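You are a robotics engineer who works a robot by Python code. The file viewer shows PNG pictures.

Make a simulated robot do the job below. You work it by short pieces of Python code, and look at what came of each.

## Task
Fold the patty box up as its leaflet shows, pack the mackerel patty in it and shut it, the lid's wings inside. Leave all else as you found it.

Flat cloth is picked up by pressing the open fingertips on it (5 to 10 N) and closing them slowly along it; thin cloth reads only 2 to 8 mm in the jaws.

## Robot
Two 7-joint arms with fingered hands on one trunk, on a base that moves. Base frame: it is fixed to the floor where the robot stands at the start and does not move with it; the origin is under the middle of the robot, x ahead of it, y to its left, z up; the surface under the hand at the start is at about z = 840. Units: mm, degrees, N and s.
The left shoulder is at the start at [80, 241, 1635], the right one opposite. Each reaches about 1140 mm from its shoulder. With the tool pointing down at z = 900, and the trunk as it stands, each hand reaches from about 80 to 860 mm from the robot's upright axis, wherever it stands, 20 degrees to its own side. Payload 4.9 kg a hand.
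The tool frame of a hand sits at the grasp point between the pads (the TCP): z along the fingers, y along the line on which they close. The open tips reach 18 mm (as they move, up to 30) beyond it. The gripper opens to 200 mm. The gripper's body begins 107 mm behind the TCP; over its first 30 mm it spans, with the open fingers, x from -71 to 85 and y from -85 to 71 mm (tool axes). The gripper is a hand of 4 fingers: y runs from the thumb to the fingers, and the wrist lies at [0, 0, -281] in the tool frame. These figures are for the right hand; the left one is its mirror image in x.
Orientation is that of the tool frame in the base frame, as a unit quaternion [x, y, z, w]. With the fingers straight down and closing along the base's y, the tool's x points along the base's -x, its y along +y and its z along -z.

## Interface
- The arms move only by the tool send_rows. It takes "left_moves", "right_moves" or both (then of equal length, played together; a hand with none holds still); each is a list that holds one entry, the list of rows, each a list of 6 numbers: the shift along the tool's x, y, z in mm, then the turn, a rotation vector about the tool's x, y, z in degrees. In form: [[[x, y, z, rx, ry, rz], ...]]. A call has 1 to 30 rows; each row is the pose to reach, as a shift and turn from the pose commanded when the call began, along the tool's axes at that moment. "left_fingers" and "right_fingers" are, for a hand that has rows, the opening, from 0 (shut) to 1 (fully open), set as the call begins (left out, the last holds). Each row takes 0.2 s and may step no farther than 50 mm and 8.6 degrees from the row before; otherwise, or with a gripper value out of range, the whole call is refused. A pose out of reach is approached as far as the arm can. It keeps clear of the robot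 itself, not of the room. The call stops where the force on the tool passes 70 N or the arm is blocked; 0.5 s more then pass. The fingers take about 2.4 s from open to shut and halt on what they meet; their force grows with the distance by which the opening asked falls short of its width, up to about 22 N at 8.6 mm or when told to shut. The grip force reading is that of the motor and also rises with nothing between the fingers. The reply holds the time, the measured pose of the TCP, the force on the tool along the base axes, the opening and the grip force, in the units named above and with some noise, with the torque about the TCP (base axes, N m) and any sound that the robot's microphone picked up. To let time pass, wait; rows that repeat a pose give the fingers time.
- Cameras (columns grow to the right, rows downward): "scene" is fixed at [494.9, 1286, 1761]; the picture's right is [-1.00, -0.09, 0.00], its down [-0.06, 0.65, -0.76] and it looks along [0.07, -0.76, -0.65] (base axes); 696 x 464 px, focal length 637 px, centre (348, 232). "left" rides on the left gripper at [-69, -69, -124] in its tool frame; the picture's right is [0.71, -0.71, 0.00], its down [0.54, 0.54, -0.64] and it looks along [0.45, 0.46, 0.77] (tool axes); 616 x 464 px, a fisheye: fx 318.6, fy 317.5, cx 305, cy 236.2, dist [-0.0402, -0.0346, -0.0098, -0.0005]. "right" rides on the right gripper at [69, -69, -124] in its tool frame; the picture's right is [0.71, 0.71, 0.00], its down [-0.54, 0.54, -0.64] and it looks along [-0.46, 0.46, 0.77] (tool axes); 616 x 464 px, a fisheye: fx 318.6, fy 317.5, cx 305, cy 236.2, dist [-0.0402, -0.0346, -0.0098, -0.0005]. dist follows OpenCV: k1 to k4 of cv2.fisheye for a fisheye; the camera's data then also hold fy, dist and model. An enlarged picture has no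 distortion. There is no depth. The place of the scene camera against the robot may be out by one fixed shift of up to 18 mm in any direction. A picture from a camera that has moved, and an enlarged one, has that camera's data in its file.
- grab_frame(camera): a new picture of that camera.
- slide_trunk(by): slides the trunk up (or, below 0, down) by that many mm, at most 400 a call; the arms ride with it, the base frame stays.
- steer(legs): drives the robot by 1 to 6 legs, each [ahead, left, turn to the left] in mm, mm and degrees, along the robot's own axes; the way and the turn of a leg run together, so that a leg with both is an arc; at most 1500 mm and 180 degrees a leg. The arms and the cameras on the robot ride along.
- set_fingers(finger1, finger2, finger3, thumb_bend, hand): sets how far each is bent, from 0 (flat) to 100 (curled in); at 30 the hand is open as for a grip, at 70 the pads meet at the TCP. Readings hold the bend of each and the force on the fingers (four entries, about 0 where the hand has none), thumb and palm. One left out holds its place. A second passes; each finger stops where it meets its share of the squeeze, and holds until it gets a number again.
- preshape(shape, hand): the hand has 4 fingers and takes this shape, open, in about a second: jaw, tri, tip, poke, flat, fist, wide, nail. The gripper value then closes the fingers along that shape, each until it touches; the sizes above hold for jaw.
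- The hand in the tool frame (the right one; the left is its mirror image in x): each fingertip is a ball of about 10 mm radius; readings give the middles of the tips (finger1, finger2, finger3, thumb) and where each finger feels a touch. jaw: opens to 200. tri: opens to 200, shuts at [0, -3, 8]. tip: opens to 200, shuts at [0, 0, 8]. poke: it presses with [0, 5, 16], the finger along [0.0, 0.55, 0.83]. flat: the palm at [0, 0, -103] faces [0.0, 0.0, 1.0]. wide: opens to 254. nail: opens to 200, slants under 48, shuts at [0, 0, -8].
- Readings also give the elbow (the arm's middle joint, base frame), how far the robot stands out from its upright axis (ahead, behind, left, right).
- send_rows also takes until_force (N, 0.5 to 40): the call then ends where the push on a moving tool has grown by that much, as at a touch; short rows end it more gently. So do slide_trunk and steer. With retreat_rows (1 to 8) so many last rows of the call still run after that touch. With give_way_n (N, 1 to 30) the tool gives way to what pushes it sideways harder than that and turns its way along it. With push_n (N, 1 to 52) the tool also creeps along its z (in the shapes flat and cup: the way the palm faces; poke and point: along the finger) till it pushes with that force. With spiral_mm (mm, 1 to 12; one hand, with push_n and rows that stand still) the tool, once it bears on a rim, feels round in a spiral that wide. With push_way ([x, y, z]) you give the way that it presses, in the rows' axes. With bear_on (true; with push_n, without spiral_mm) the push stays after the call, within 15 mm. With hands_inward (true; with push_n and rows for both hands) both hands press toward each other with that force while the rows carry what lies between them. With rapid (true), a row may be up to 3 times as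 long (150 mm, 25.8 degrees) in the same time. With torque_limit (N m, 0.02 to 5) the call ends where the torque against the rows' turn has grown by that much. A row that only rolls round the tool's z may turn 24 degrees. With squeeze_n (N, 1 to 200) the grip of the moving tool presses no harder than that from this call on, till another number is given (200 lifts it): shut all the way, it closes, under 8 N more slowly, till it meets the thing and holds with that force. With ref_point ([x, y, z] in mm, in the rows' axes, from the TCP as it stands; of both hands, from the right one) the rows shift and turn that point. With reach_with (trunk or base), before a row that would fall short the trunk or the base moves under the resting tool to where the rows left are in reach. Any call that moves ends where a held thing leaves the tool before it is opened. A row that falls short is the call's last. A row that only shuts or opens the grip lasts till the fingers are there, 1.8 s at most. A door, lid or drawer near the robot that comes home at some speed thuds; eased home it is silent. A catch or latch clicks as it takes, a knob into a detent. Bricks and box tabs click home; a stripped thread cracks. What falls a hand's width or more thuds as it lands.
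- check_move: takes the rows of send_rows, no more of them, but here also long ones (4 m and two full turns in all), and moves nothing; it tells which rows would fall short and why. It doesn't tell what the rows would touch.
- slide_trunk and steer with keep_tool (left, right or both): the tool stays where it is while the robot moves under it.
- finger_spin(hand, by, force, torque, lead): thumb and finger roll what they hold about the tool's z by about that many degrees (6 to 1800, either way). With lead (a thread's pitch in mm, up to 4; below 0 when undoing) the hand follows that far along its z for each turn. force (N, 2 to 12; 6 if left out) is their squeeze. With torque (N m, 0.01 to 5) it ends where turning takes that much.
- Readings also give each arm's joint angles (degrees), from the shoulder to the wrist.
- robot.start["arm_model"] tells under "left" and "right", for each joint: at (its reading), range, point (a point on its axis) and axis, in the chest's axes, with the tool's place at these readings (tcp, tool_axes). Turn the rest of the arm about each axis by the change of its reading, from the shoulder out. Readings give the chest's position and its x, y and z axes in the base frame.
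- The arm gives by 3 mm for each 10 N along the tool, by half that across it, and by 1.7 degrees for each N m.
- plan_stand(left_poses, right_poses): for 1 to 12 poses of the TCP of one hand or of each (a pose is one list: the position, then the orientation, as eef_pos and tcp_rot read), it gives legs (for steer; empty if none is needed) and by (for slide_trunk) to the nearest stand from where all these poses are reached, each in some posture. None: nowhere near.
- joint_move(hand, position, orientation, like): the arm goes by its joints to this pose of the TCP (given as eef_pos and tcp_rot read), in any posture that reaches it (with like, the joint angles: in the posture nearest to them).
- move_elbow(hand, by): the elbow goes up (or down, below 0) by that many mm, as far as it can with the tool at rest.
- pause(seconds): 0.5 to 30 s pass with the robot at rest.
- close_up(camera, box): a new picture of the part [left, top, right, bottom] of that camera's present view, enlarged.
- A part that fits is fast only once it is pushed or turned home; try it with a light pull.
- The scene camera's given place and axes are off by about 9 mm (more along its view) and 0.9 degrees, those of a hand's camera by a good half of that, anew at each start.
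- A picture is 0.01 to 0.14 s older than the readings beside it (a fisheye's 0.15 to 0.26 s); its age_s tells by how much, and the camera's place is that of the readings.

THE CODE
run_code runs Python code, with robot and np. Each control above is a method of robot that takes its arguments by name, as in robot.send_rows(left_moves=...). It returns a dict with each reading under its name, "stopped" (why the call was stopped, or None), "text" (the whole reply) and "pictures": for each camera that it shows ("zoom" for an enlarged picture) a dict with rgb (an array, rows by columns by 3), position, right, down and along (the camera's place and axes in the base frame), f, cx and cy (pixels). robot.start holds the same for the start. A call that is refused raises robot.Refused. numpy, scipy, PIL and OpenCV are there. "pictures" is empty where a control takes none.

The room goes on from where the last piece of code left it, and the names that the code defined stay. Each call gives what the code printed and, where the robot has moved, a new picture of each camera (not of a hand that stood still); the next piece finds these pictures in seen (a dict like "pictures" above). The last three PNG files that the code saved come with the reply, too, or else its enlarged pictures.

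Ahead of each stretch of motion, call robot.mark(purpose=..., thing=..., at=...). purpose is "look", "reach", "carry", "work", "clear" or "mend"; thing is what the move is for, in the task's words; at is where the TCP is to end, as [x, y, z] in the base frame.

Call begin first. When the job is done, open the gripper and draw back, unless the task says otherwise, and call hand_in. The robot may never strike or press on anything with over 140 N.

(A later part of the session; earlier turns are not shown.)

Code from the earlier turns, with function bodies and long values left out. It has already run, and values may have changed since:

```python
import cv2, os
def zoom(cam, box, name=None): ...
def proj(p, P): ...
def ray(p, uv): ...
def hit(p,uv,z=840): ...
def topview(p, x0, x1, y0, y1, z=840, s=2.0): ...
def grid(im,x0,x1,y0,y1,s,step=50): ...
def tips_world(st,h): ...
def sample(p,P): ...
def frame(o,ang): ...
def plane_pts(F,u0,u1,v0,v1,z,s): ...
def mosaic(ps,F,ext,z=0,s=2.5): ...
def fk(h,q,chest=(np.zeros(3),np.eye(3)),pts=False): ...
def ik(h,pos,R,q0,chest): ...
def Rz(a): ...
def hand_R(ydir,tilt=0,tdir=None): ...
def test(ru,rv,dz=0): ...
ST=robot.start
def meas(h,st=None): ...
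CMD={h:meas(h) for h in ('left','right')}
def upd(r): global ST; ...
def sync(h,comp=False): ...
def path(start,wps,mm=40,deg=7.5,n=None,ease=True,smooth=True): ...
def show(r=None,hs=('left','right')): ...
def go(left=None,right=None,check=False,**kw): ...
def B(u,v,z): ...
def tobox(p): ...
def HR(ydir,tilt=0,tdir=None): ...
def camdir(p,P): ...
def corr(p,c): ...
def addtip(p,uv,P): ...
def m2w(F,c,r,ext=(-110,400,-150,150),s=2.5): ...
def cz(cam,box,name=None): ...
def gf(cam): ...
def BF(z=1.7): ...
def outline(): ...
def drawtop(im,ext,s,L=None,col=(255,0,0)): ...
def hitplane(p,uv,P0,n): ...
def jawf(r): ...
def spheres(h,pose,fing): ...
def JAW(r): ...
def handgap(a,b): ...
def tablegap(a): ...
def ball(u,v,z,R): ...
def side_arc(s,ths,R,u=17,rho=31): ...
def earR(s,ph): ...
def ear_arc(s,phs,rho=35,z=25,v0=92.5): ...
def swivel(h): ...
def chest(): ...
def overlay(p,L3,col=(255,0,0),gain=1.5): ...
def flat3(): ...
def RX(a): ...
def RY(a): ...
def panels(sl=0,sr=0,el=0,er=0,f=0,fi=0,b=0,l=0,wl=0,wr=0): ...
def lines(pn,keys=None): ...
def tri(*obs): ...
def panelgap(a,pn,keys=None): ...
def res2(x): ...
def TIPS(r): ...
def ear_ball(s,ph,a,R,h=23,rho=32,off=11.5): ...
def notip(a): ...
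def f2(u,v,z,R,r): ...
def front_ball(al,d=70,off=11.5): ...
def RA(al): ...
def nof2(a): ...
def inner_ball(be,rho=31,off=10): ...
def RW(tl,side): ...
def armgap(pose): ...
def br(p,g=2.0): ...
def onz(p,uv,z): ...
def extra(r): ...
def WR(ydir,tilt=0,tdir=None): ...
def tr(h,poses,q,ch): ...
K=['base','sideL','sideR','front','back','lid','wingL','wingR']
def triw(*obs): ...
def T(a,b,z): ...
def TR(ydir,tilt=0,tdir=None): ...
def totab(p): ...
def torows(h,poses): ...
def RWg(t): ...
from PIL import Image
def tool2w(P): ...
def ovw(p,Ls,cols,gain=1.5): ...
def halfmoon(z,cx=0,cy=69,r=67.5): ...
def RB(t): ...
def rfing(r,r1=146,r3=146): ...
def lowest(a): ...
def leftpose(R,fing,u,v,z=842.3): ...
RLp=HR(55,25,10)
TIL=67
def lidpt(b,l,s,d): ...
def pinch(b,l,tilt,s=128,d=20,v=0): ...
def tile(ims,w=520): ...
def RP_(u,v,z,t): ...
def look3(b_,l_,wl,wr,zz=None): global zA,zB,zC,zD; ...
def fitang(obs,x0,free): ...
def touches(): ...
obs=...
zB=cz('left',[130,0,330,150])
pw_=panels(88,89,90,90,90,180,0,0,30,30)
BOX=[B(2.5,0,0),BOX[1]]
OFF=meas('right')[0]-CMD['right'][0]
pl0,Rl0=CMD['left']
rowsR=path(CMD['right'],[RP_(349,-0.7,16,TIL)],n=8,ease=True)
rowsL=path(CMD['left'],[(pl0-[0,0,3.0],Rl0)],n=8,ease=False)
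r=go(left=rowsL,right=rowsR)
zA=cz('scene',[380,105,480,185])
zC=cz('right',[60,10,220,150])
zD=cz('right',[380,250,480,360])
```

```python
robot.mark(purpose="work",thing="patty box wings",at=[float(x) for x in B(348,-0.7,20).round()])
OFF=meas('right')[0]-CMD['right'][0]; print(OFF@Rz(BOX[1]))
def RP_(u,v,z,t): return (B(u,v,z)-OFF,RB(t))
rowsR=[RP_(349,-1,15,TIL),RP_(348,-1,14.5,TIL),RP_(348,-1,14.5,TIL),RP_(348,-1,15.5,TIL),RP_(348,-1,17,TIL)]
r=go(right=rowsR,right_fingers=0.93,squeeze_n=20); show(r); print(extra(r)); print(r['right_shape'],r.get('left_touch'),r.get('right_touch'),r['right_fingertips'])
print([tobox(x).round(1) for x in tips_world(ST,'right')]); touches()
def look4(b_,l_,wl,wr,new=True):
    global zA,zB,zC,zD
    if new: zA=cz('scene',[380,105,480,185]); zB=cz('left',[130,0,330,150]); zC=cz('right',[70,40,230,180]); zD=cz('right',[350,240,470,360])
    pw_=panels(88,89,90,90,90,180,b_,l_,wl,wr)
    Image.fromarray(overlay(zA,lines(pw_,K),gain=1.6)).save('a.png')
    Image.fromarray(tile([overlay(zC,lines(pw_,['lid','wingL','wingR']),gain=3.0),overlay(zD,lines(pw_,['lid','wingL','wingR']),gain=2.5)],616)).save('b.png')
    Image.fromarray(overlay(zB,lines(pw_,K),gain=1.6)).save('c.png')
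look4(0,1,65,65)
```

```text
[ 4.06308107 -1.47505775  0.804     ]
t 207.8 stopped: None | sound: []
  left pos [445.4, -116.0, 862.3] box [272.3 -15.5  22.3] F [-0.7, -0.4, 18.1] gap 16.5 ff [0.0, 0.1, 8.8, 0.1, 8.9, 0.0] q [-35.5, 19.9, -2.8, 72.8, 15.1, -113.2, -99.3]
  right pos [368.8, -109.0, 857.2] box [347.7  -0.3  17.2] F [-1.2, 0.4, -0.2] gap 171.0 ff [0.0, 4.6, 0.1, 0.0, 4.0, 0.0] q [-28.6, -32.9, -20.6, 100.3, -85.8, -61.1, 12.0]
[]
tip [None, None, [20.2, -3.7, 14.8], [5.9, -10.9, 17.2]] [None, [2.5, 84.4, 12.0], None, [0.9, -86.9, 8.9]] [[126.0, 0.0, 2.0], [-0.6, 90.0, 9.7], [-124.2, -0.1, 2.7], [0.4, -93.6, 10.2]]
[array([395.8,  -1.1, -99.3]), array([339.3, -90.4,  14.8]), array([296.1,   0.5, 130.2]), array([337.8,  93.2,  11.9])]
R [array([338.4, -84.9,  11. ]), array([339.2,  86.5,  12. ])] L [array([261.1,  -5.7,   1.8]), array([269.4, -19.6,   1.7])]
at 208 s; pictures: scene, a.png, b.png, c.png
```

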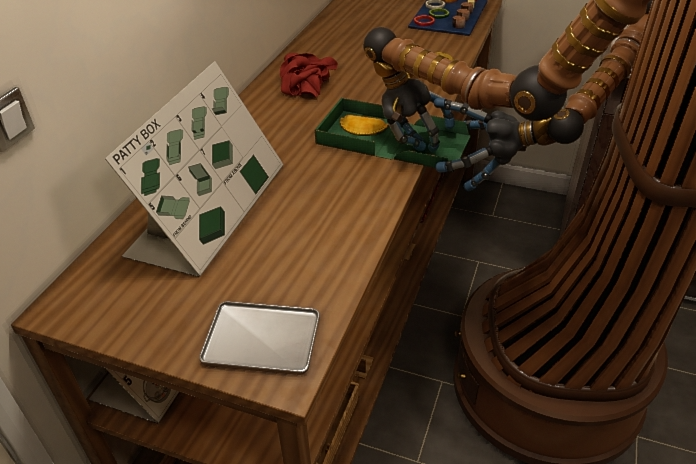

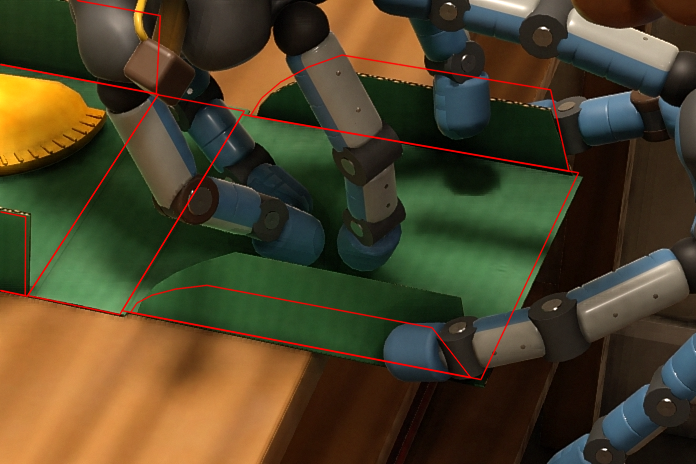

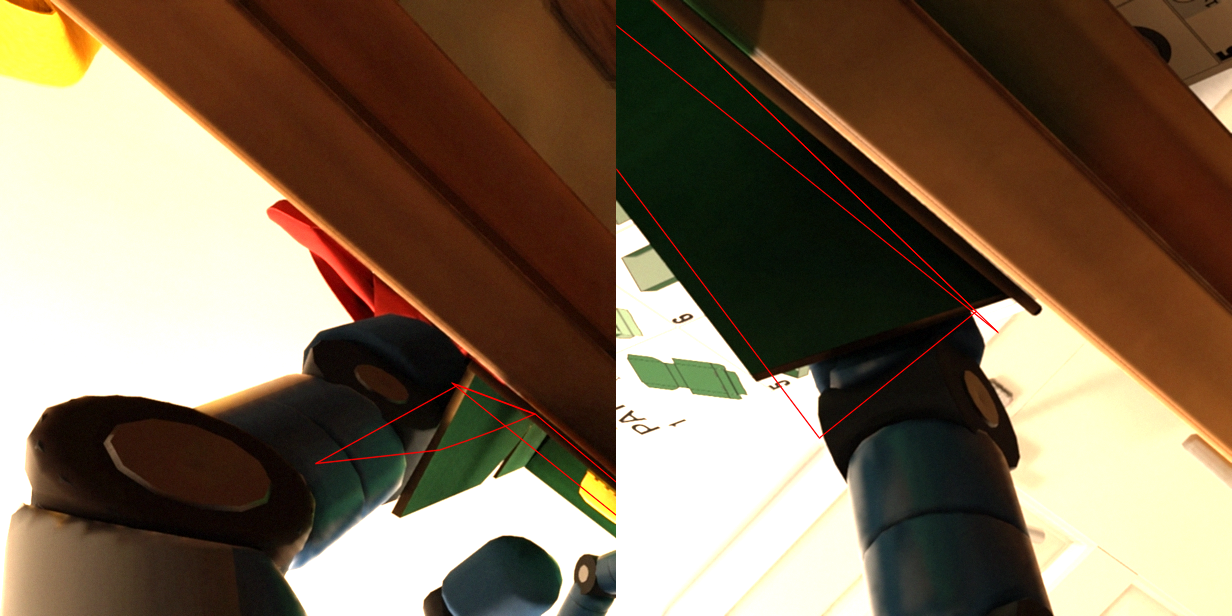

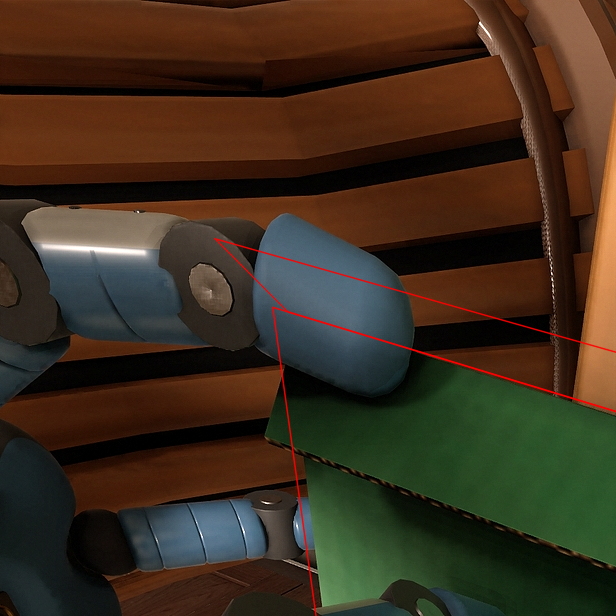

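```python
r=upd(robot.pause(seconds=1)); show(r); print(r['right_bend'],r.get('right_touch'),r['right_fingertips'],r['right_gripper_force'],r.get('right_mean force'))
print(r['text'])
obs=[(zB,'wingR',5,(267,440)),(zA,'wingR',5,(462,299)),(zC,'wingL',5,(398,516)),(zD,'wingR',5,(140,379))]
print(fitang(obs,[0,0,100,100,0,0],['wl','wr']))
look4(0,0,108,116)
```

```text
t 210.3 stopped: None | sound: []
  left pos [445.3, -115.9, 862.3] box [272.5 -15.5  22.3] F [-1.1, -1.0, 17.4] gap 16.5 ff [0.0, 0.0, 8.9, 0.0, 8.9, 0.1] q [-35.5, 19.9, -2.8, 72.8, 15.1, -113.2, -99.3]
  right pos [368.3, -107.9, 856.8] box [348.5  -1.2  16.8] F [-0.1, 0.0, -1.3] gap 183.0 ff [0.1, 0.8, 0.0, 0.1, 1.3, 0.0] q [-28.5, -32.7, -20.7, 100.1, -85.8, -61.3, 11.7]
[0.0, 34.0, 0.0, 33.0] [None, [-2.2, 93.1, -1.9], None, [-2.4, -95.0, -14.7]] [[141.0, -0.5, -9.2], [0.3, 100.7, 7.3], [-144.5, 0.1, -11.2], [0.7, -103.3, 7.9]] 0.3 [-0.24, -0.87, -0.54]
time: 210.3
left_eef_pos: [445.3, -115.9, 862.3]
left_tcp_rot: [0.883, -0.418, -0.202, 0.072]
left_ft_force: [-1.1, -1.0, 17.4]
left_mean force: [-0.8, -0.94, 17.54]
left_moment: [-0.06, -0.08, -0.01]
left_finger_gap: 16.5
left_gripper_force: 9.4
left_shape: fingers
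left_bend: [62.0, 40.0, 66.0, 68.0]
left_finger forces: [0.0, 0.0, 8.9, 0.0, 8.9, 0.1]
left_fingertips: [[-30.2, 0.7, 8.0], [0.2, 85.0, 8.1], [23.7, 0.0, 4.1], [-0.1, -10.4, 5.2]]
left_touch: [-, -, [19.9, -3.4, 15.0], [5.5, -10.8, 16.4]]
left_joint angles: [-35.5, 19.9, -2.8, 72.8, 15.1, -113.2, -99.3]
left_elbow: [232.8, 127.7, 1140.1]
right_eef_pos: [368.3, -107.9, 856.8]
right_tcp_rot: [0.119, 0.826, -0.077, 0.545]
right_ft_force: [-0.1, 0.0, -1.3]
right_mean force: [-0.24, -0.87, -0.54]
right_moment: [0.04, -0.07, 0.04]
right_finger_gap: 183.0
right_gripper_force: 0.3
right_shape: tip
right_bend: [0.0, 34.0, 0.0, 33.0]
right_finger forces: [0.1, 0.8, 0.0, 0.1, 1.3, 0.0]
right_fingertips: [[141.0, -0.5, -9.2], [0.3, 100.7, 7.3], [-144.5, 0.1, -11.2], [0.7, -103.3, 7.9]]
right_touch: [-, [-2.2, 93.1, -1.9], -, [-2.4, -95.0, -14.7]]
right_joint angles: [-28.5, -32.7, -20.7, 100.1, -85.8, -61.3, 11.7]
right_elbow: [-108.2, -325.1, 1149.8]
trunk travel left (down, up): [-565.0, 275.0]
robot x, y, heading: [-1.7, 2.0, 0.2]
stands out: [628.0, 300.0, 349.0, 411.0]
chest position: [0.6, -1.6, 1546.1]
chest axes: [[1.0, 0.0, -0.0007], [0.0, 1.0, 0.0009], [0.0007, -0.0009, 1.0]]
({'wl': np.float64(93.0), 'wr': np.float64(112.1)}, array([-16., -29., -12.,  -3.,  -2.,   4., -38., -20.]))
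at 210 s; pictures: scene, a.png, b.png, c.png
```

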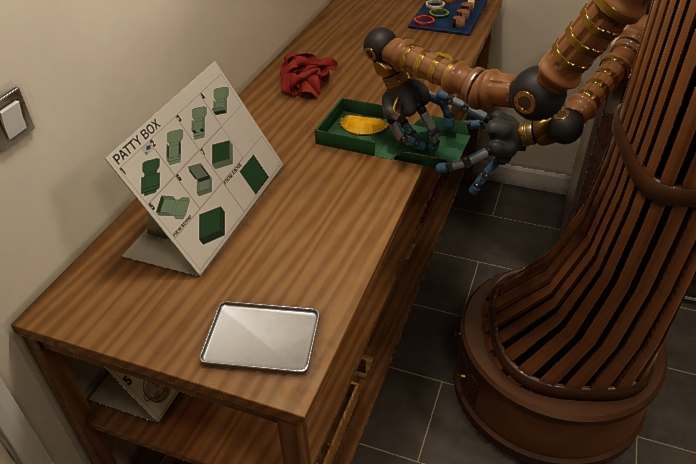

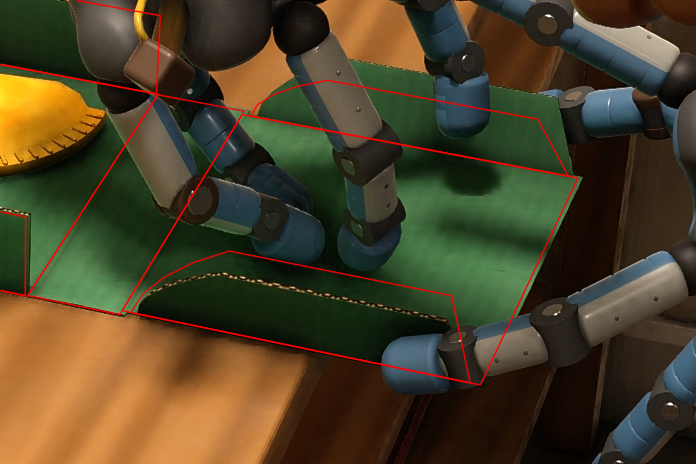

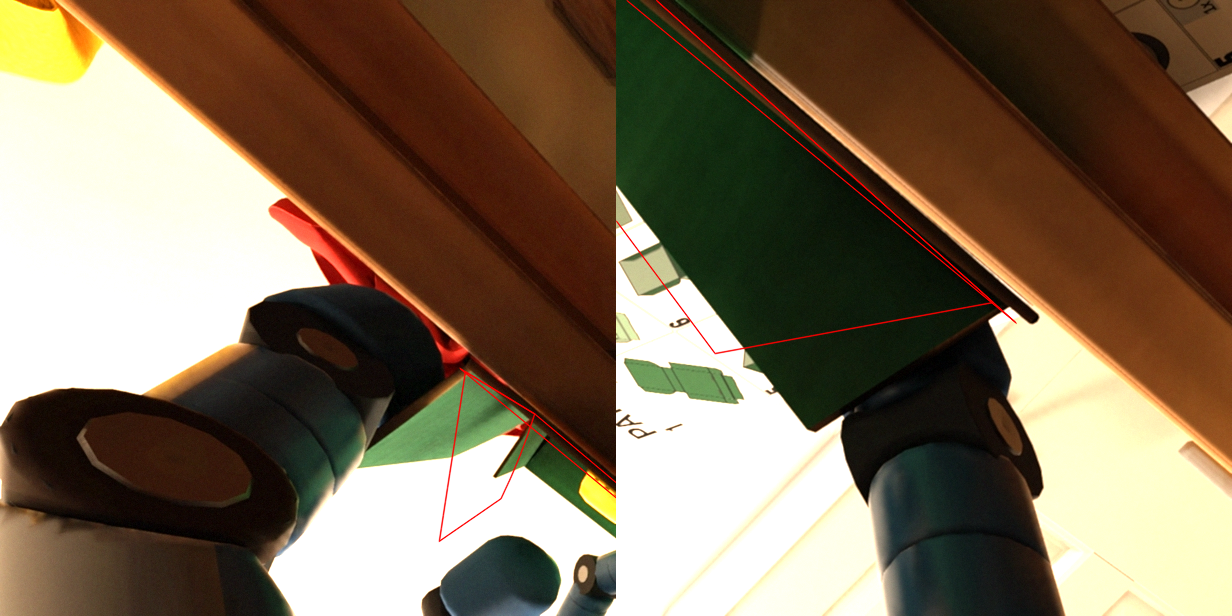

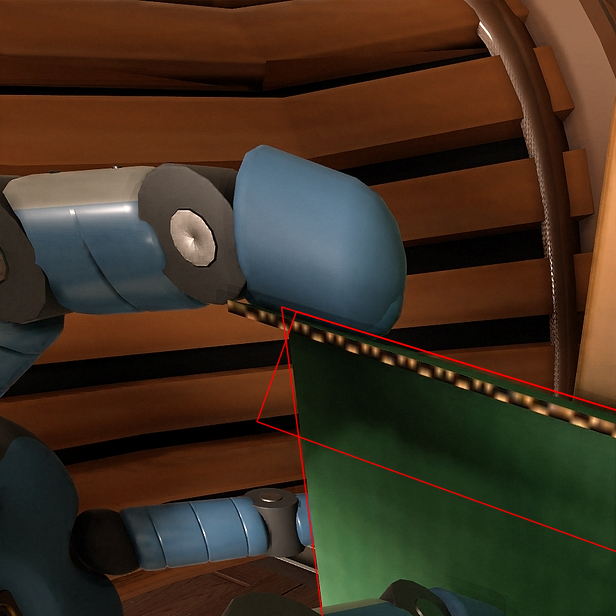

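```python
obs=[(zB,'wingR',5,(229,302)),(zA,'wingR',5,(446,320)),(zD,'wingR',5,(194,428)),(zD,'lid',2,(419,319)),(zA,'lid',2,(485,385)),(zA,'lid',1,(582,178)),(zA,'wingL',4,(350,59)),(zA,'wingR',4,(222,272)),(zC,'wingL',4,(455,457))]
f=fitang(obs,[0,0,70,80,0,0],['wl','wr','du','dv']); print(f)
look4(0,0,f[0]['wl'],f[0]['wr'],new=False)
print([tobox(x).round(1) for x in tips_world(ST,'right')]); touches()
```

```text
({'wl': np.float64(75.9), 'wr': np.float64(77.6), 'du': np.float64(2.1), 'dv': np.float64(1.2)}, array([-14.,  -7.,  -3.,  -2., -13.,   6., -14.,   9.,   0.,  -1.,   1.,  -1.,  -6.,  -1.,  -3.,   0.,  -7.,   6.]))
[array([ 412.5,   -0.7, -109.2]), array([ 342.4, -102. ,   13.9]), array([301.9,  -1.2, 154. ]), array([341. , 102. ,  12.8])]
R [array([349.9, -94.3,  19.8]), array([360.6,  93.9,  24.6])] L [array([261.7,  -5.7,   1.8]), array([269.6, -19.9,   2.6])]
at 210 s; pictures: a.png, b.png, c.png
```

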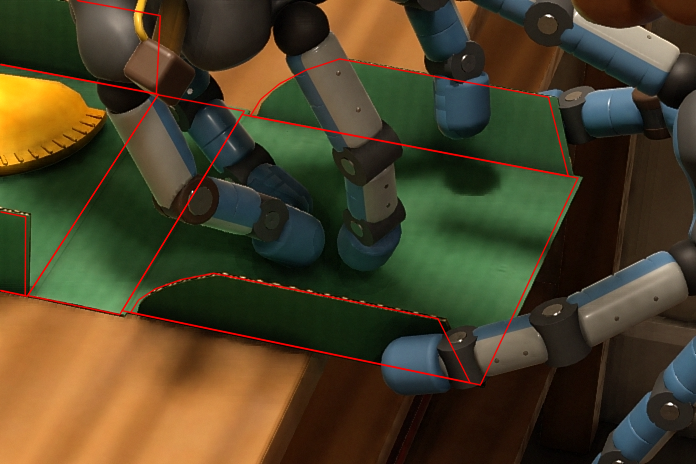

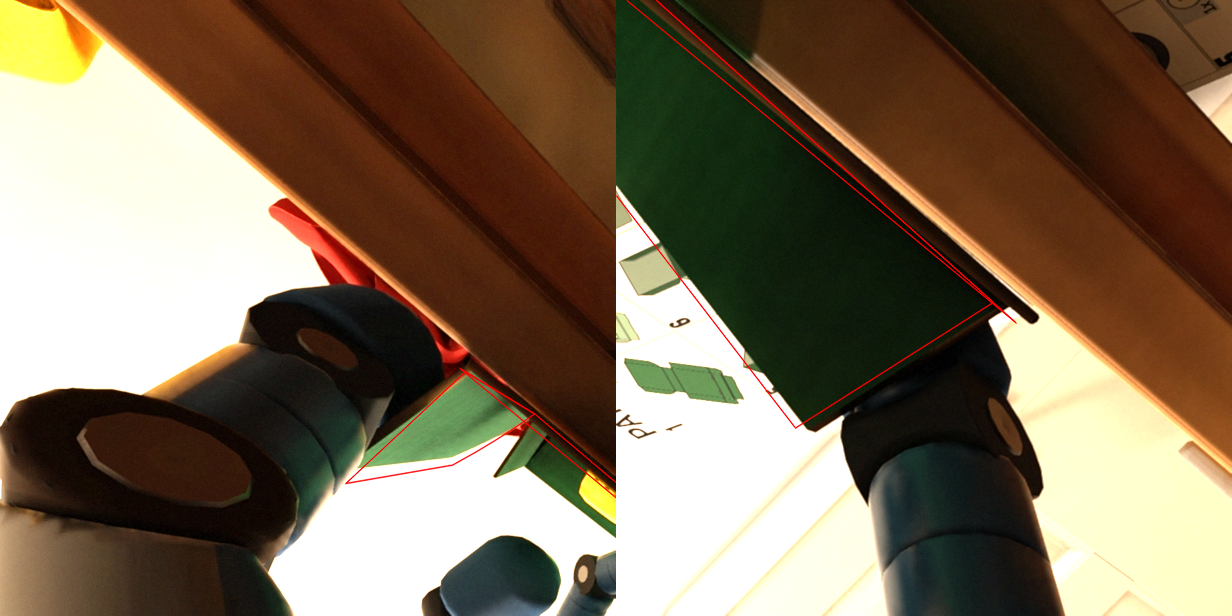

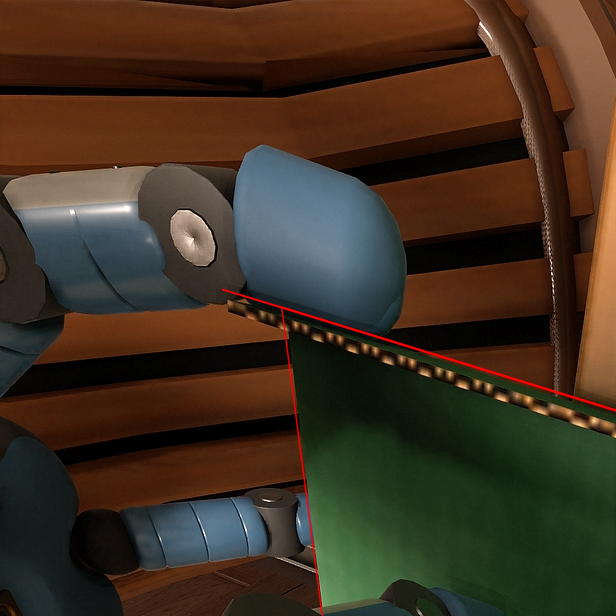

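```python
BOX=[B(1.0,0.3,0),BOX[1]]
r=upd(robot.set_fingers(hand='right',finger2=36.6,thumb_bend=35.8)); show(r); print(extra(r)); print(r['right_bend'],r.get('right_touch'),r['right_fingertips'])
print([tobox(x).round(1) for x in tips_world(ST,'right')]); touches()
look4(0,0,92,92)
```

```text
t 211.5 stopped: None | sound: []
  left pos [445.3, -115.9, 862.3] box [271.5 -15.8  22.3] F [-0.7, 0.2, 17.8] gap 16.5 ff [0.0, 0.1, 8.8, 0.1, 9.0, 0.1] q [-35.5, 19.9, -2.8, 72.8, 15.1, -113.2, -99.3]
  right pos [369.6, -109.2, 856.6] box [345.9  -0.6  16.6] F [0.3, -1.3, 2.3] gap 155.7 ff [0.1, 4.4, 0.0, 0.1, 5.3, 0.1] q [-28.4, -32.7, -20.8, 100.2, -85.8, -61.5, 11.5]
[]
[0.0, 36.0, 0.0, 36.0] [None, [1.0, 86.9, 9.5], None, [-0.2, -86.8, 7.5]] [[140.9, -0.1, -7.2], [0.8, 93.6, 7.5], [-144.5, 0.1, -11.2], [0.9, -94.6, 8.6]]
[array([ 408. ,   -0.4, -110.1]), array([339.7, -94.3,  13. ]), array([299.4,  -0.8, 153.8]), array([338. ,  93.9,  12.3])]
R [array([337.9, -87.6,  12. ]), array([338.6,  86.1,  13.8])] L [array([259.8,  -6.4,   1.3]), array([268.8, -19.5,   2.4])]
at 212 s; pictures: scene, right, a.png, b.png, c.png
```

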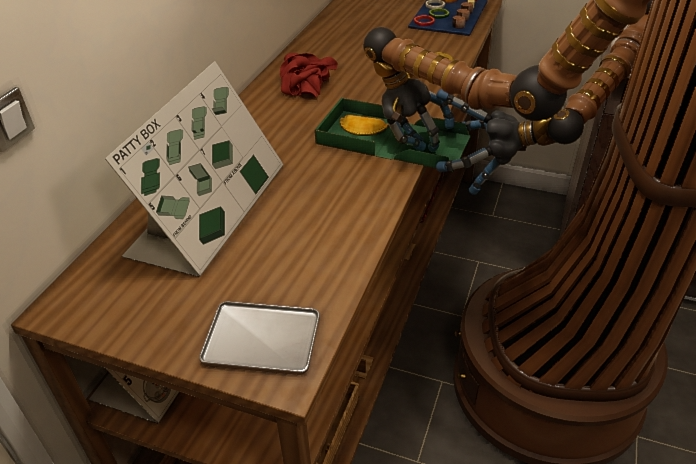

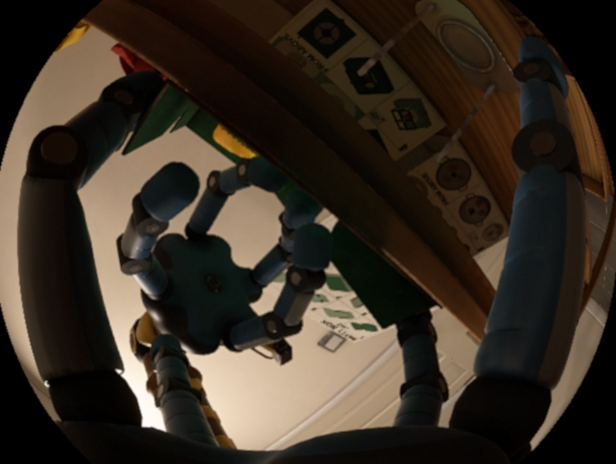

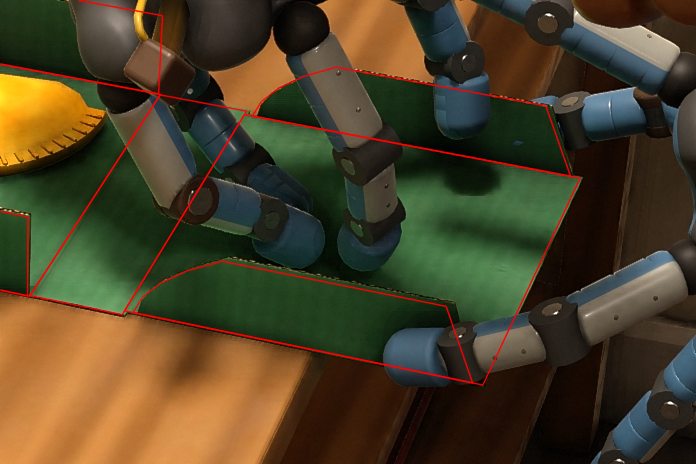

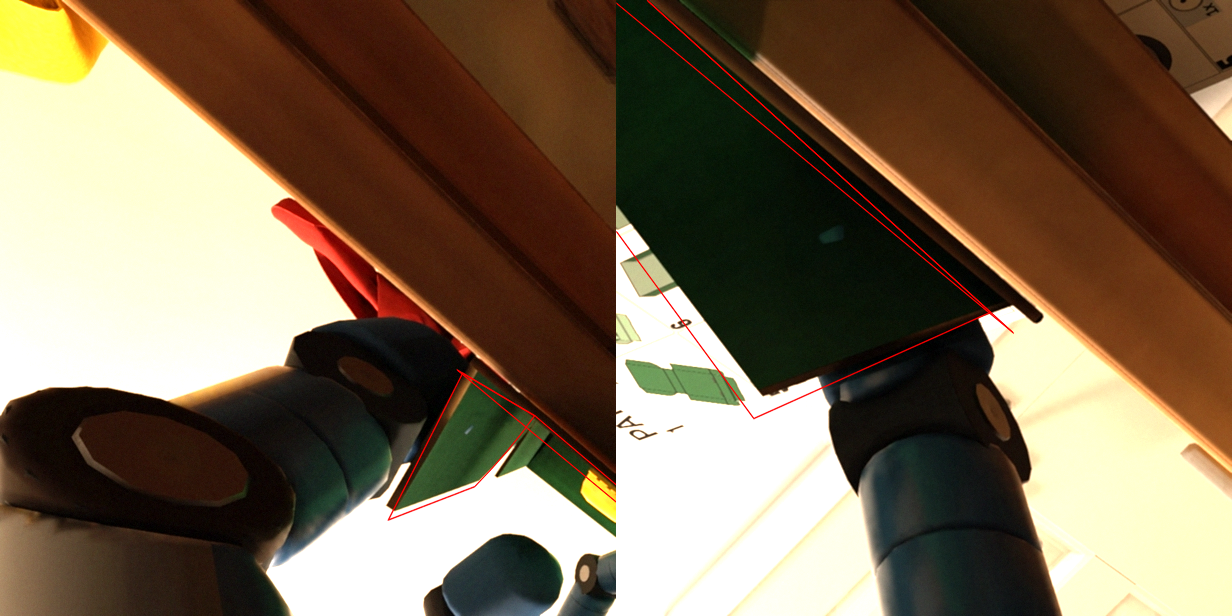

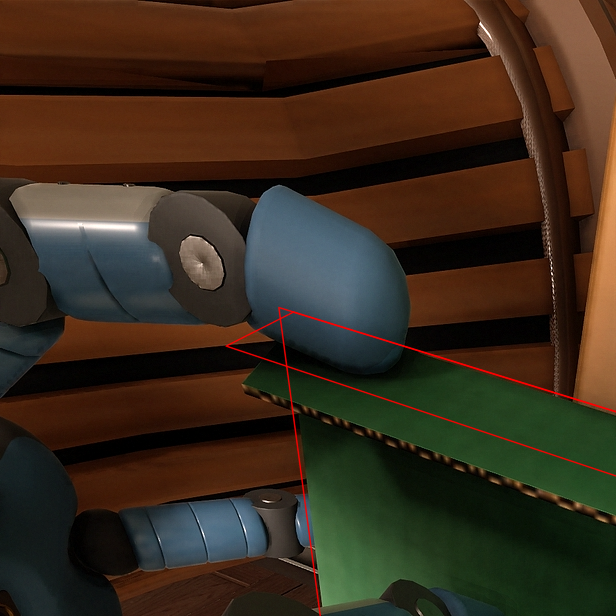

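```python
tw=tips_world(ST,'right'); mid=tobox((tw[1]+tw[3])/2); print(mid)
S0,D0=mid[0]-209,mid[2]-2; print(S0,D0)
RH=HR(90,12,90)
f2=np.array(ST['left_fingertips'][1])
HP=(B(1.5,-62,45.8+9.5)-RH@f2,RH); print(tobox(HP[0]).round(1),totab(HP[0]).round(1))
LF=[jawf(30),jawf(85),jawf(26),jawf(14)]
hov=(HP[0]+[0,0,12],RH)
pL,RL=meas('left'); 
wp=[(B(268,-17,48),RLp),(B(215,-35,88),HR(62,20,20)),(B(70,-115,92),HR(83,12,75)),(hov[0]+[0,0,14],RH),hov]
rowsL=path((pL,RL),wp,mm=36,deg=6)
pnn=panels(88,89,90,90,90,180,0,0,92,100); br_=spheres('right',meas('right'),rfing(94,120,146))
for l in rowsL:
    a=spheres('left',l,LF); print(tobox(l[0]).round(),panelgap(a,pnn,['sideL','sideR','front','wingL','wingR']),handgap(a,br_)[0],(totab(a[0][np.argmax([totab(c)[0]+rr for c,rr in zip(a[0],a[1])])])).round())
go(left=rowsL+[HP],check=True);
a=spheres('left',HP,LF)
q=np.array(ST['right_joint angles'])
ARC=[(0,0,67),(15,2,67),(30,3,66),(45,4,64),(60,5,59),(75,7,52),(86,12,45),(89,22,38),(90,35,28),(90,48,16),(90,60,5),(90,70,-3),(90,78,-10)]
for (b,l,t) in ARC:
    P=pinch(b,l,t,S0,D0); q,e=ik('right',P[0],P[1],q,chest())
    s_=spheres('right',P,rfing(94,62,146)); pnn=panels(88,89,90,90,90,180,b,l,92,95)
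    f1=tuple(x[np.char.startswith(s_[2],'f1')] for x in s_)
    print(b,l,t,tobox(P[0]).round(),q.round(),round(e,1),'f1',panelgap(f1,pnn,['lid','back']),tablegap(s_)[0],'hands',handgap(a,s_),panelgap(a,pnn,['lid','wingR']))
```

```text
[338.85570499  -0.17891324  12.65042109]
129.85570499185212 10.65042109117542
[   1.7 -146.8   45.6] [338.4  70.1  45.6]
[270. -16.  41.] (21.5, 'f4.1', 'wingR') 26.3 [183. -32. 296.]
[253. -22.  69.] (36.7, 'f4.2', 'wingR') 31.0 [190. -23. 327.]
[221. -33.  87.] (49.9, 'f1.tip', 'wingR') 45.0 [209.  -7. 350.]
[191. -45.  89.] (39.3, 'f4.2', 'sideR') 68.0 [225.  12. 356.]
[160. -62.  91.] (29.2, 'f4.2', 'sideR') 97.3 [241.  34. 361.]
[129. -81.  91.] (25.8, 'f4.tip', 'sideR') 131.3 [257.  58. 364.]
[  98. -100.   92.] (27.5, 'f3.tip', 'sideR') 164.9 [304.  40. 215.]
[  66. -117.   92.] (33.3, 'f3.tip', 'sideR') 193.9 [330.  61. 218.]
[  27. -135.   86.] (39.9, 'f3.tip', 'front') 233.3 [379.  63. 134.]
[   2. -147.   73.] (26.9, 'f2.tip', 'front') 258.5 [403.  78. 122.]
[   2. -147.   58.] (11.2, 'f2.tip', 'front') 260.8 [403.  78. 106.]
every row is in reach
left fingertips at the last pose, as now bent (base frame): [[711.0, -60.0, 876.0], [716.0, -149.0, 894.0], [763.0, -76.0, 880.0], [743.0, -59.0, 876.0]]
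0 0 67 [346.   0.  16.] [-31. -32. -20. 100. -85. -63.  11.] 0.0 f1 (35.0, 'f1.2', 'lid') 33.5 hands (np.float64(263.9), np.str_('f1.1'), np.str_('f3.tip')) (165.9, 'f1.1', 'lid')
15 2 67 [336.  -0.  64.] [-33. -33. -19. 108. -81. -64.   4.] 0.0 f1 (39.7, 'f1.tip', 'lid') 48.7 hands (np.float64(246.4), np.str_('f1.1'), np.str_('f2.tip')) (160.6, 'f1.1', 'lid')
30 3 66 [314.  -0. 106.] [-34. -34. -16. 115. -76. -65.  -4.] 0.0 f1 (39.3, 'f1.tip', 'lid') 49.4 hands (np.float64(222.8), np.str_('f1.1'), np.str_('f2.tip')) (149.1, 'f1.1', 'wingR')
45 4 64 [281.  -0. 141.] [-34. -32. -13. 121. -68. -64. -13.] 0.0 f1 (35.1, 'f1.tip', 'lid') 70.4 hands (np.float64(195.4), np.str_('f1.1'), np.str_('f2.tip')) (133.3, 'f1.1', 'wingR')
60 5 59 [240.   0. 166.] [-31. -29.  -9. 126. -55. -65. -27.] 0.0 f1 (29.4, 'f1.tip', 'lid') 95.5 hands (np.float64(162.9), np.str_('f1.0'), np.str_('f2.tip')) (114.5, 'f1.1', 'wingR')
75 7 52 [191.  -0. 179.] [-26. -23.  -5. 128. -40. -70. -41.] 0.0 f1 (22.6, 'f1.tip', 'lid') 113.6 hands (np.float64(121.6), np.str_('kn'), np.str_('f2.tip')) (94.6, 'f1.1', 'wingR')
86 12 45 [146.  -0. 178.] [-20. -15.  -3. 126. -29. -76. -52.] 0.0 f1 (15.4, 'f1.tip', 'lid') 117.5 hands (np.float64(85.8), np.str_('kn'), np.str_('f2.tip')) (79.2, 'f1.1', 'wingR')
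89 22 38 [115.   0. 169.] [-15.  -9.  -3. 123. -21. -82. -59.] 0.0 f1 (10.0, 'f1.tip', 'lid') 113.7 hands (np.float64(65.9), np.str_('kn'), np.str_('f2.2')) (69.0, 'f1.1', 'wingR')
90 35 28 [ 87.  -0. 152.] [-13.  -1.  -1. 116. -14. -91. -63.] 0.0 f1 (6.2, 'f1.tip', 'lid') 105.7 hands (np.float64(51.9), np.str_('f1.0'), np.str_('f2.tip')) (41.4, 'f2.0', 'wingR')
90 48 16 [ 65.   0. 132.] [ -14.    8.    6.  106.   -8. -100.  -67.] 0.0 f1 (5.2, 'f1.tip', 'lid') 96.4 hands (np.float64(39.0), np.str_('f2.0'), np.str_('f2.2')) (25.0, 'f2.0', 'wingR')
90 60 5 [ 49.   0. 109.] [ -25.   16.   24.   95.   -8. -105.  -74.] 0.0 f1 (4.3, 'f1.tip', 'lid') 84.8 hands (np.float64(25.1), np.str_('f2.0'), np.str_('f2.1')) (11.2, 'f2.0', 'lid')
90 70 -3 [40.  0. 87.] [ -52.   45.   84.   85.  -46.  -93. -104.] 0.0 f1 (2.3, 'f1.tip', 'lid') 68.9 hands (np.float64(10.3), np.str_('f2.0'), np.str_('f2.1')) (-0.7, 'f2.1', 'lid')
90 78 -10 [35. -0. 69.] [ -45.   58.   97.   75.  -64.  -85. -109.] 0.0 f1 (1.3, 'f1.tip', 'lid') 46.4 hands (np.float64(-2.6), np.str_('f2.0'), np.str_('f2.0')) (-5.8, 'f2.2', 'lid')
at 212 s; pictures: scene
```

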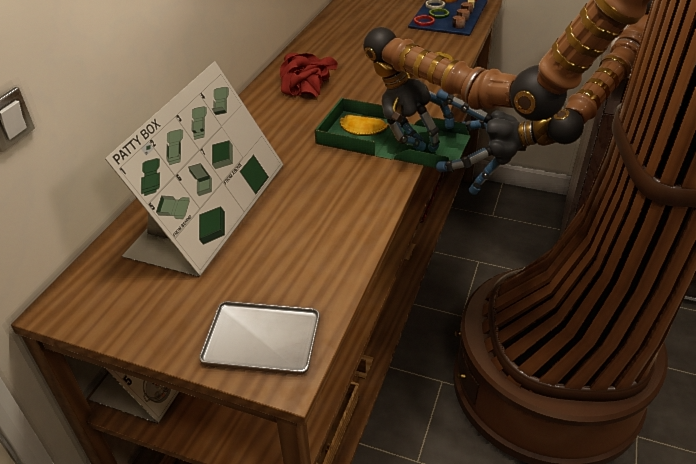

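```python
robot.mark(purpose="reach",thing="patty box front wall",at=[float(x) for x in HP[0].round()])
r=upd(robot.set_fingers(hand='right',finger1=46.5)); print(r['right_bend'],r['right_finger forces'],r['right_fingertips'])
rowsL=[(pL+[0,0,4],RL)]+rowsL
r=go(left=rowsL); show(r); print(extra(r))
if r['stopped'] and 'left the tool' in r['stopped']:
    sync('left'); d=[np.linalg.norm(x[0]-CMD['left'][0]) for x in rowsL]; i=int(np.argmin(d))
    r=go(left=rowsL[i+1:]); show(r); print(extra(r))
print(r['right_bend'],r['right_fingertips'],r.get('right_touch'),r['left_fingertips'])
print([tobox(x).round(1) for x in tips_world(ST,'left')])
pnn=panels(88,89,90,90,90,180,0,0,92,100)
zs=cz('scene',[280,70,480,203]); pl=gf('left')
Image.fromarray(overlay(zs,lines(pnn,K),gain=1.5)).save('a.png')
Image.fromarray(cv2.resize(overlay(pl,lines(pnn,K),gain=2.0),None,fx=1.7,fy=1.7,interpolation=cv2.INTER_CUBIC)).save('b.png')
```

```text
[26.0, 36.0, 0.0, 36.0] [0.0, 4.7, 0.1, 0.0, 6.0, 0.0] [[113.5, 0.5, 8.2], [0.8, 93.6, 7.5], [-144.5, 0.1, -11.2], [-1.0, -93.2, 7.6]]
t 213.9 stopped: stopped in row 3 (left hand): the held thing left the tool; the commanded pose is now the measured one | sound: []
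  left pos [444.8, -117.4, 874.4] box [271.5 -14.3  34.4] F [0.3, 0.2, -0.1] gap 18.4 ff [0.0, 0.1, 0.0, 0.0, 0.0, 0.0] q [-34.1, 19.8, -4.8, 74.7, 16.1, -114.9, -98.2]
  right pos [369.6, -109.0, 856.4] box [346.   -0.8  16.4] F [0.6, 0.2, 0.0] gap 130.7 ff [0.1, 5.0, 0.0, 0.0, 4.7, 0.0] q [-28.5, -32.8, -20.8, 100.3, -85.9, -61.4, 11.7]
['stopped in row 3 (left hand): the held thing left the tool; the commanded pose is now the measured one']
t 216.7 stopped: None | sound: []
  left pos [740.7, -64.7, 895.9] box [   3.  -149.2   55.9] F [0.4, 0.7, 0.8] gap 18.4 ff [0.0, 0.1, 0.1, 0.0, 0.1, 0.0] q [-12.2, 38.6, -17.4, 51.5, 22.6, -86.9, -81.4]
  right pos [369.8, -108.7, 856.3] box [345.9  -1.2  16.3] F [0.0, -0.5, 0.7] gap 130.7 ff [0.0, 5.0, 0.0, 0.0, 4.9, 0.0] q [-28.5, -32.8, -20.8, 100.2, -86.0, -61.5, 11.9]
[]
[28.0, 36.0, 0.0, 37.0] [[111.9, -0.8, 9.1], [0.4, 95.0, 7.8], [-144.5, 0.1, -11.2], [-0.1, -93.2, 7.0]] [None, [1.6, 88.5, 9.2], None, [1.5, -85.2, 8.1]] [[-30.2, 0.7, 8.0], [0.2, 85.0, 8.1], [30.5, -0.1, 8.1], [-0.6, -15.1, 9.6]]
[array([  33.2, -146.9,   48.3]), array([  2.9, -64.4,  65.8]), array([ -27.5, -147.6,   47.9]), array([   3.6, -162. ,   43.4])]
at 217 s; pictures: scene, right, left, a.png, b.png
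```

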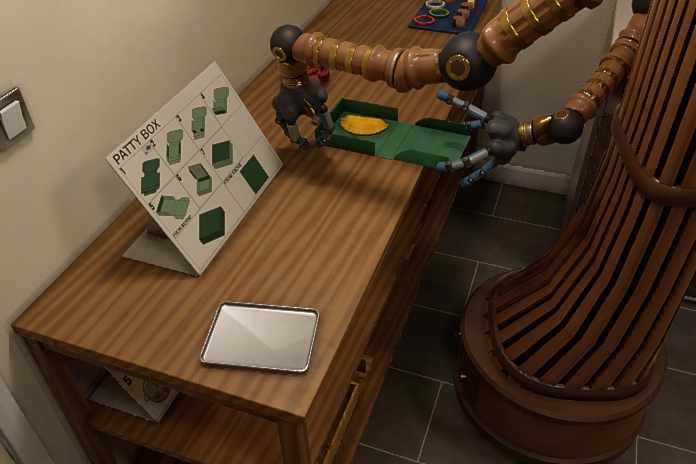

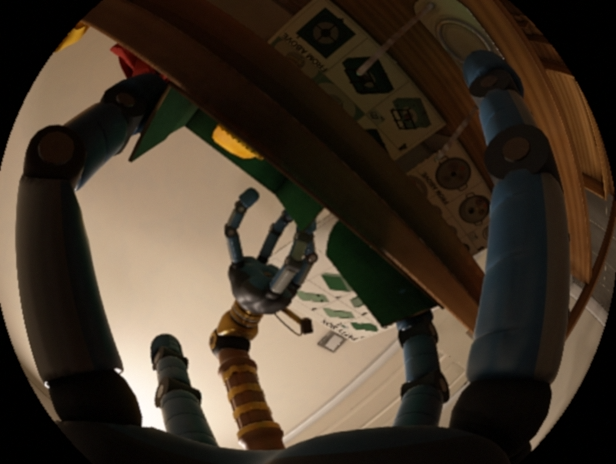

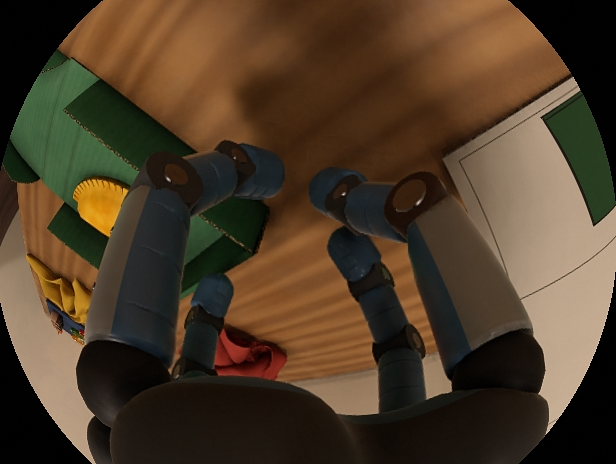

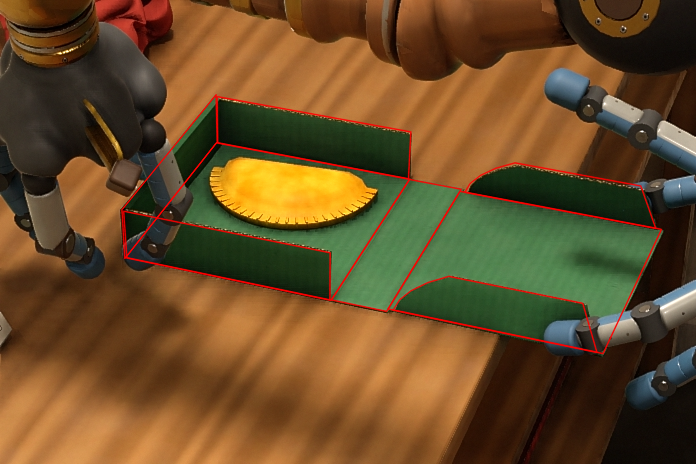

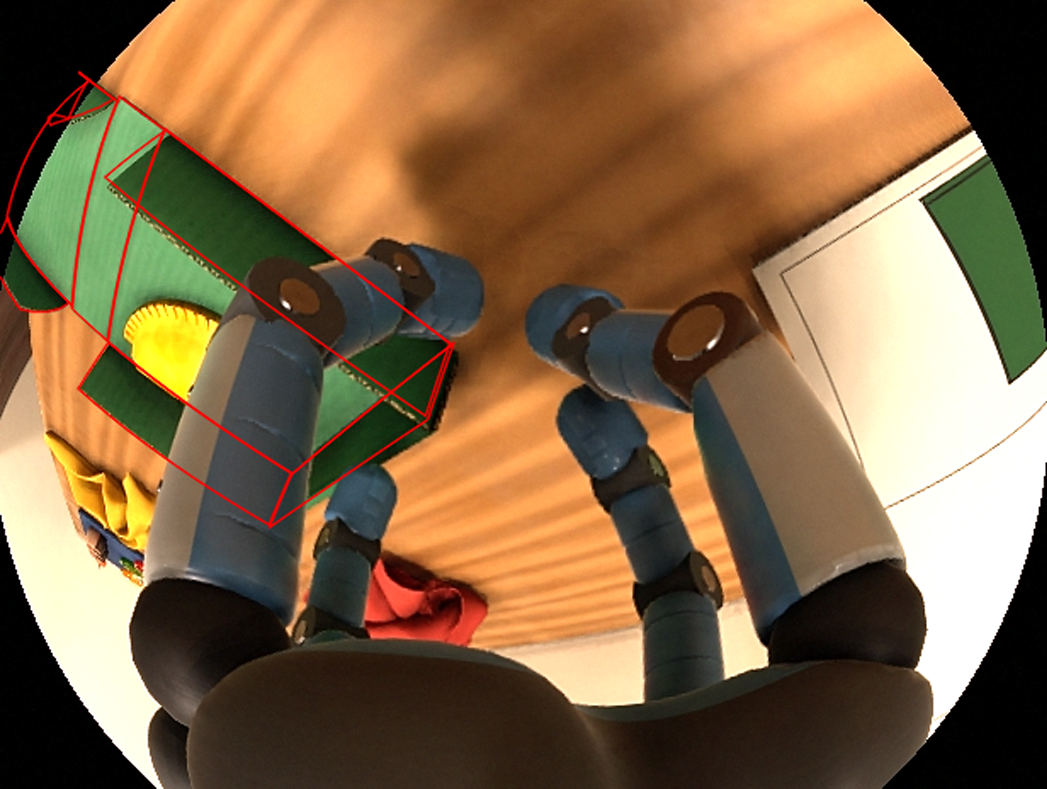

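```python
z5=cz('left',[170,190,290,310]); z6=cz('scene',[305,95,355,150])
Ls=[[B(0,v,45.8) for v in (-93,0,93)],[B(4,v,45.8) for v in (-93,0,93)],[B(-4,v,45.8) for v in (-93,0,93)]]
Image.fromarray(ovw(z5,Ls,[(255,0,0),(0,255,255),(255,255,0)],2.6)).save('a.png')
Image.fromarray(ovw(z6,Ls,[(255,0,0),(0,255,255),(255,255,0)],1.8)).save('b.png')
Image.fromarray(np.array(br(z5,2.8))).save('c.png')
```

```text
at 217 s; pictures: a.png, b.png, c.png
```

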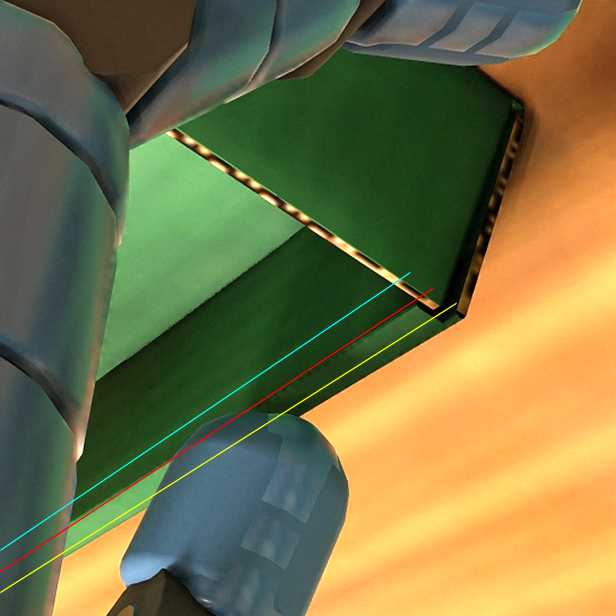

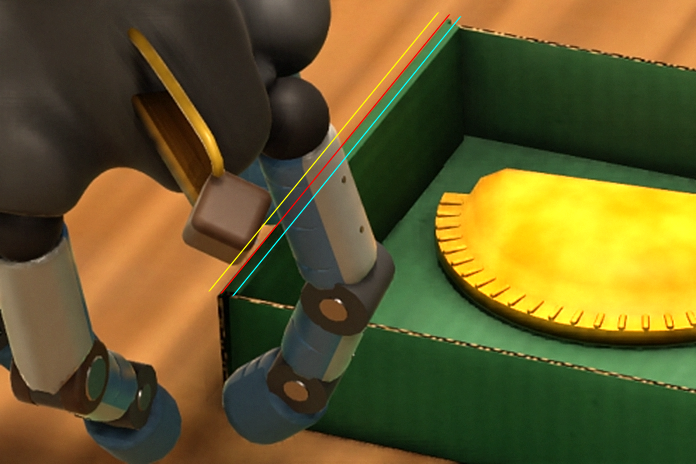

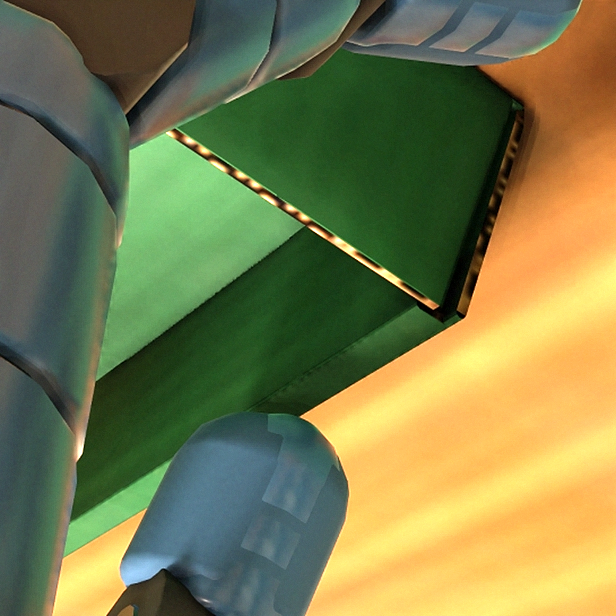

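```python
print('base corner',onz(z5,(523,103),1.0),onz(z5,(523,103),2.5))
for z in (44,46,48): print(z,'top outer corner',onz(z5,(465,317),z),'inner edge',onz(z5,(260,405),z),onz(z5,(72,521),z),'outer',onz(z5,(305,413),z),onz(z5,(66,553),z),'side top',onz(z5,(172,130),z-2),onz(z5,(438,305),z-2))
print('inner base',onz(z5,(300,230),2.8),onz(z5,(98,378),2.8))
print(tobox(z5['position']))
tw=tips_world(ST,'left'); print(proj(z5,tw[1]), tri((z5,(465,317)),(z6,(219,292))))
print(proj(z6,tw[1]),proj(z6,tw[0]))
```

```text
base corner [ -6.3 -89.3   1. ] [ -5.6 -90.7   2.5]
44 top outer corner [ -7.9 -89.3  44. ] inner edge [ -1.6 -42.8  44. ] [-0.5 23.7 44. ] outer [ -7.3 -47.4  44. ] [-5.6 37.2 44. ] side top [ 38.6 -85.9  42. ] [ -5.  -85.8  42. ]
46 top outer corner [ -6.6 -91.8  46. ] inner edge [ -0.5 -46.1  46. ] [ 0.7 19.4 46. ] outer [ -6.1 -50.5  46. ] [-4.4 32.6 46. ] side top [ 39.1 -88.4  44. ] [ -3.8 -88.3  44. ]
48 top outer corner [ -5.3 -94.3  48. ] inner edge [  0.7 -49.3  48. ] [ 1.8 15.1 48. ] outer [ -4.9 -53.7  48. ] [-3.2 28.1 48. ] side top [ 39.6 -90.9  46. ] [ -2.6 -90.7  46. ]
inner base [  0.5 -33.3   2.8] [ 1.8 46.2  2.8]
[  69.15208494 -240.93484045  166.7615965 ]
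[[259.24533972 465.82633348]] (array([ -8.8, -81.9,  38.3]), [2.6, 2.6])
[[263.59195126 192.79469467]] [[248.19420123 395.92877282]]
at 217 s; pictures: none, as the robot has not moved
```

```python
pl0,Rl0=CMD['left']; du_=Rz(BOX[1])@np.array([-3.4,2.0,0])
rows=[(pl0+du_*0.7-[0,0,3],Rl0),(pl0+du_-[0,0,6],Rl0)]+[(pl0+du_-[0,0,6+1.6*i],Rl0) for i in range(1,9)]
r=go(left=rows,until_force=7); show(r); print(extra(r)); print(r.get('left_touch')); touches()
print([tobox(x).round(1) for x in tips_world(ST,'left')])
z5=cz('left',[170,190,290,310]); z6=cz('scene',[305,95,355,150])
Image.fromarray(np.array(br(z5,2.8))).save('a.png'); Image.fromarray(ovw(z6,Ls,[(255,0,0),(0,255,255),(255,255,0)],1.8)).save('b.png')
```

```text
t 219.4 stopped: stopped in row 10 (left hand): the force on the tool changed by as much as was asked; the commanded pose now lies on the row's line, as far along as the tool got | sound: []
  left pos [745.4, -67.3, 883.2] box [  -2.3 -148.1   43.2] F [0.3, -0.1, 5.4] gap 18.4 ff [0.0, 4.7, 0.0, 0.1, 0.0, 0.1] q [-12.7, 40.1, -16.8, 46.7, 24.0, -83.9, -83.4]
  right pos [369.7, -108.7, 856.2] box [346.   -1.2  16.2] F [1.2, 0.2, 0.3] gap 130.7 ff [0.0, 5.0, 0.1, 0.0, 4.8, 0.0] q [-28.5, -32.8, -20.8, 100.2, -86.0, -61.5, 11.9]
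["stopped in row 10 (left hand): the force on the tool changed by as much as was asked; the commanded pose now lies on the row's line, as far along as the tool got"]
[None, [-3.2, 86.7, 20.6], None, None]
R [array([338.9, -89.1,  10.6]), array([339.3,  83.4,  11. ])] L [array([  1.4, -59. ,  43.2])]
[array([  27.9, -145.7,   35.6]), array([ -2.5, -65.3,  53.7]), array([ -32.8, -146.1,   35.2]), array([  -1.7, -160.5,   30.4])]
at 219 s; pictures: scene, left, a.png, b.png
```

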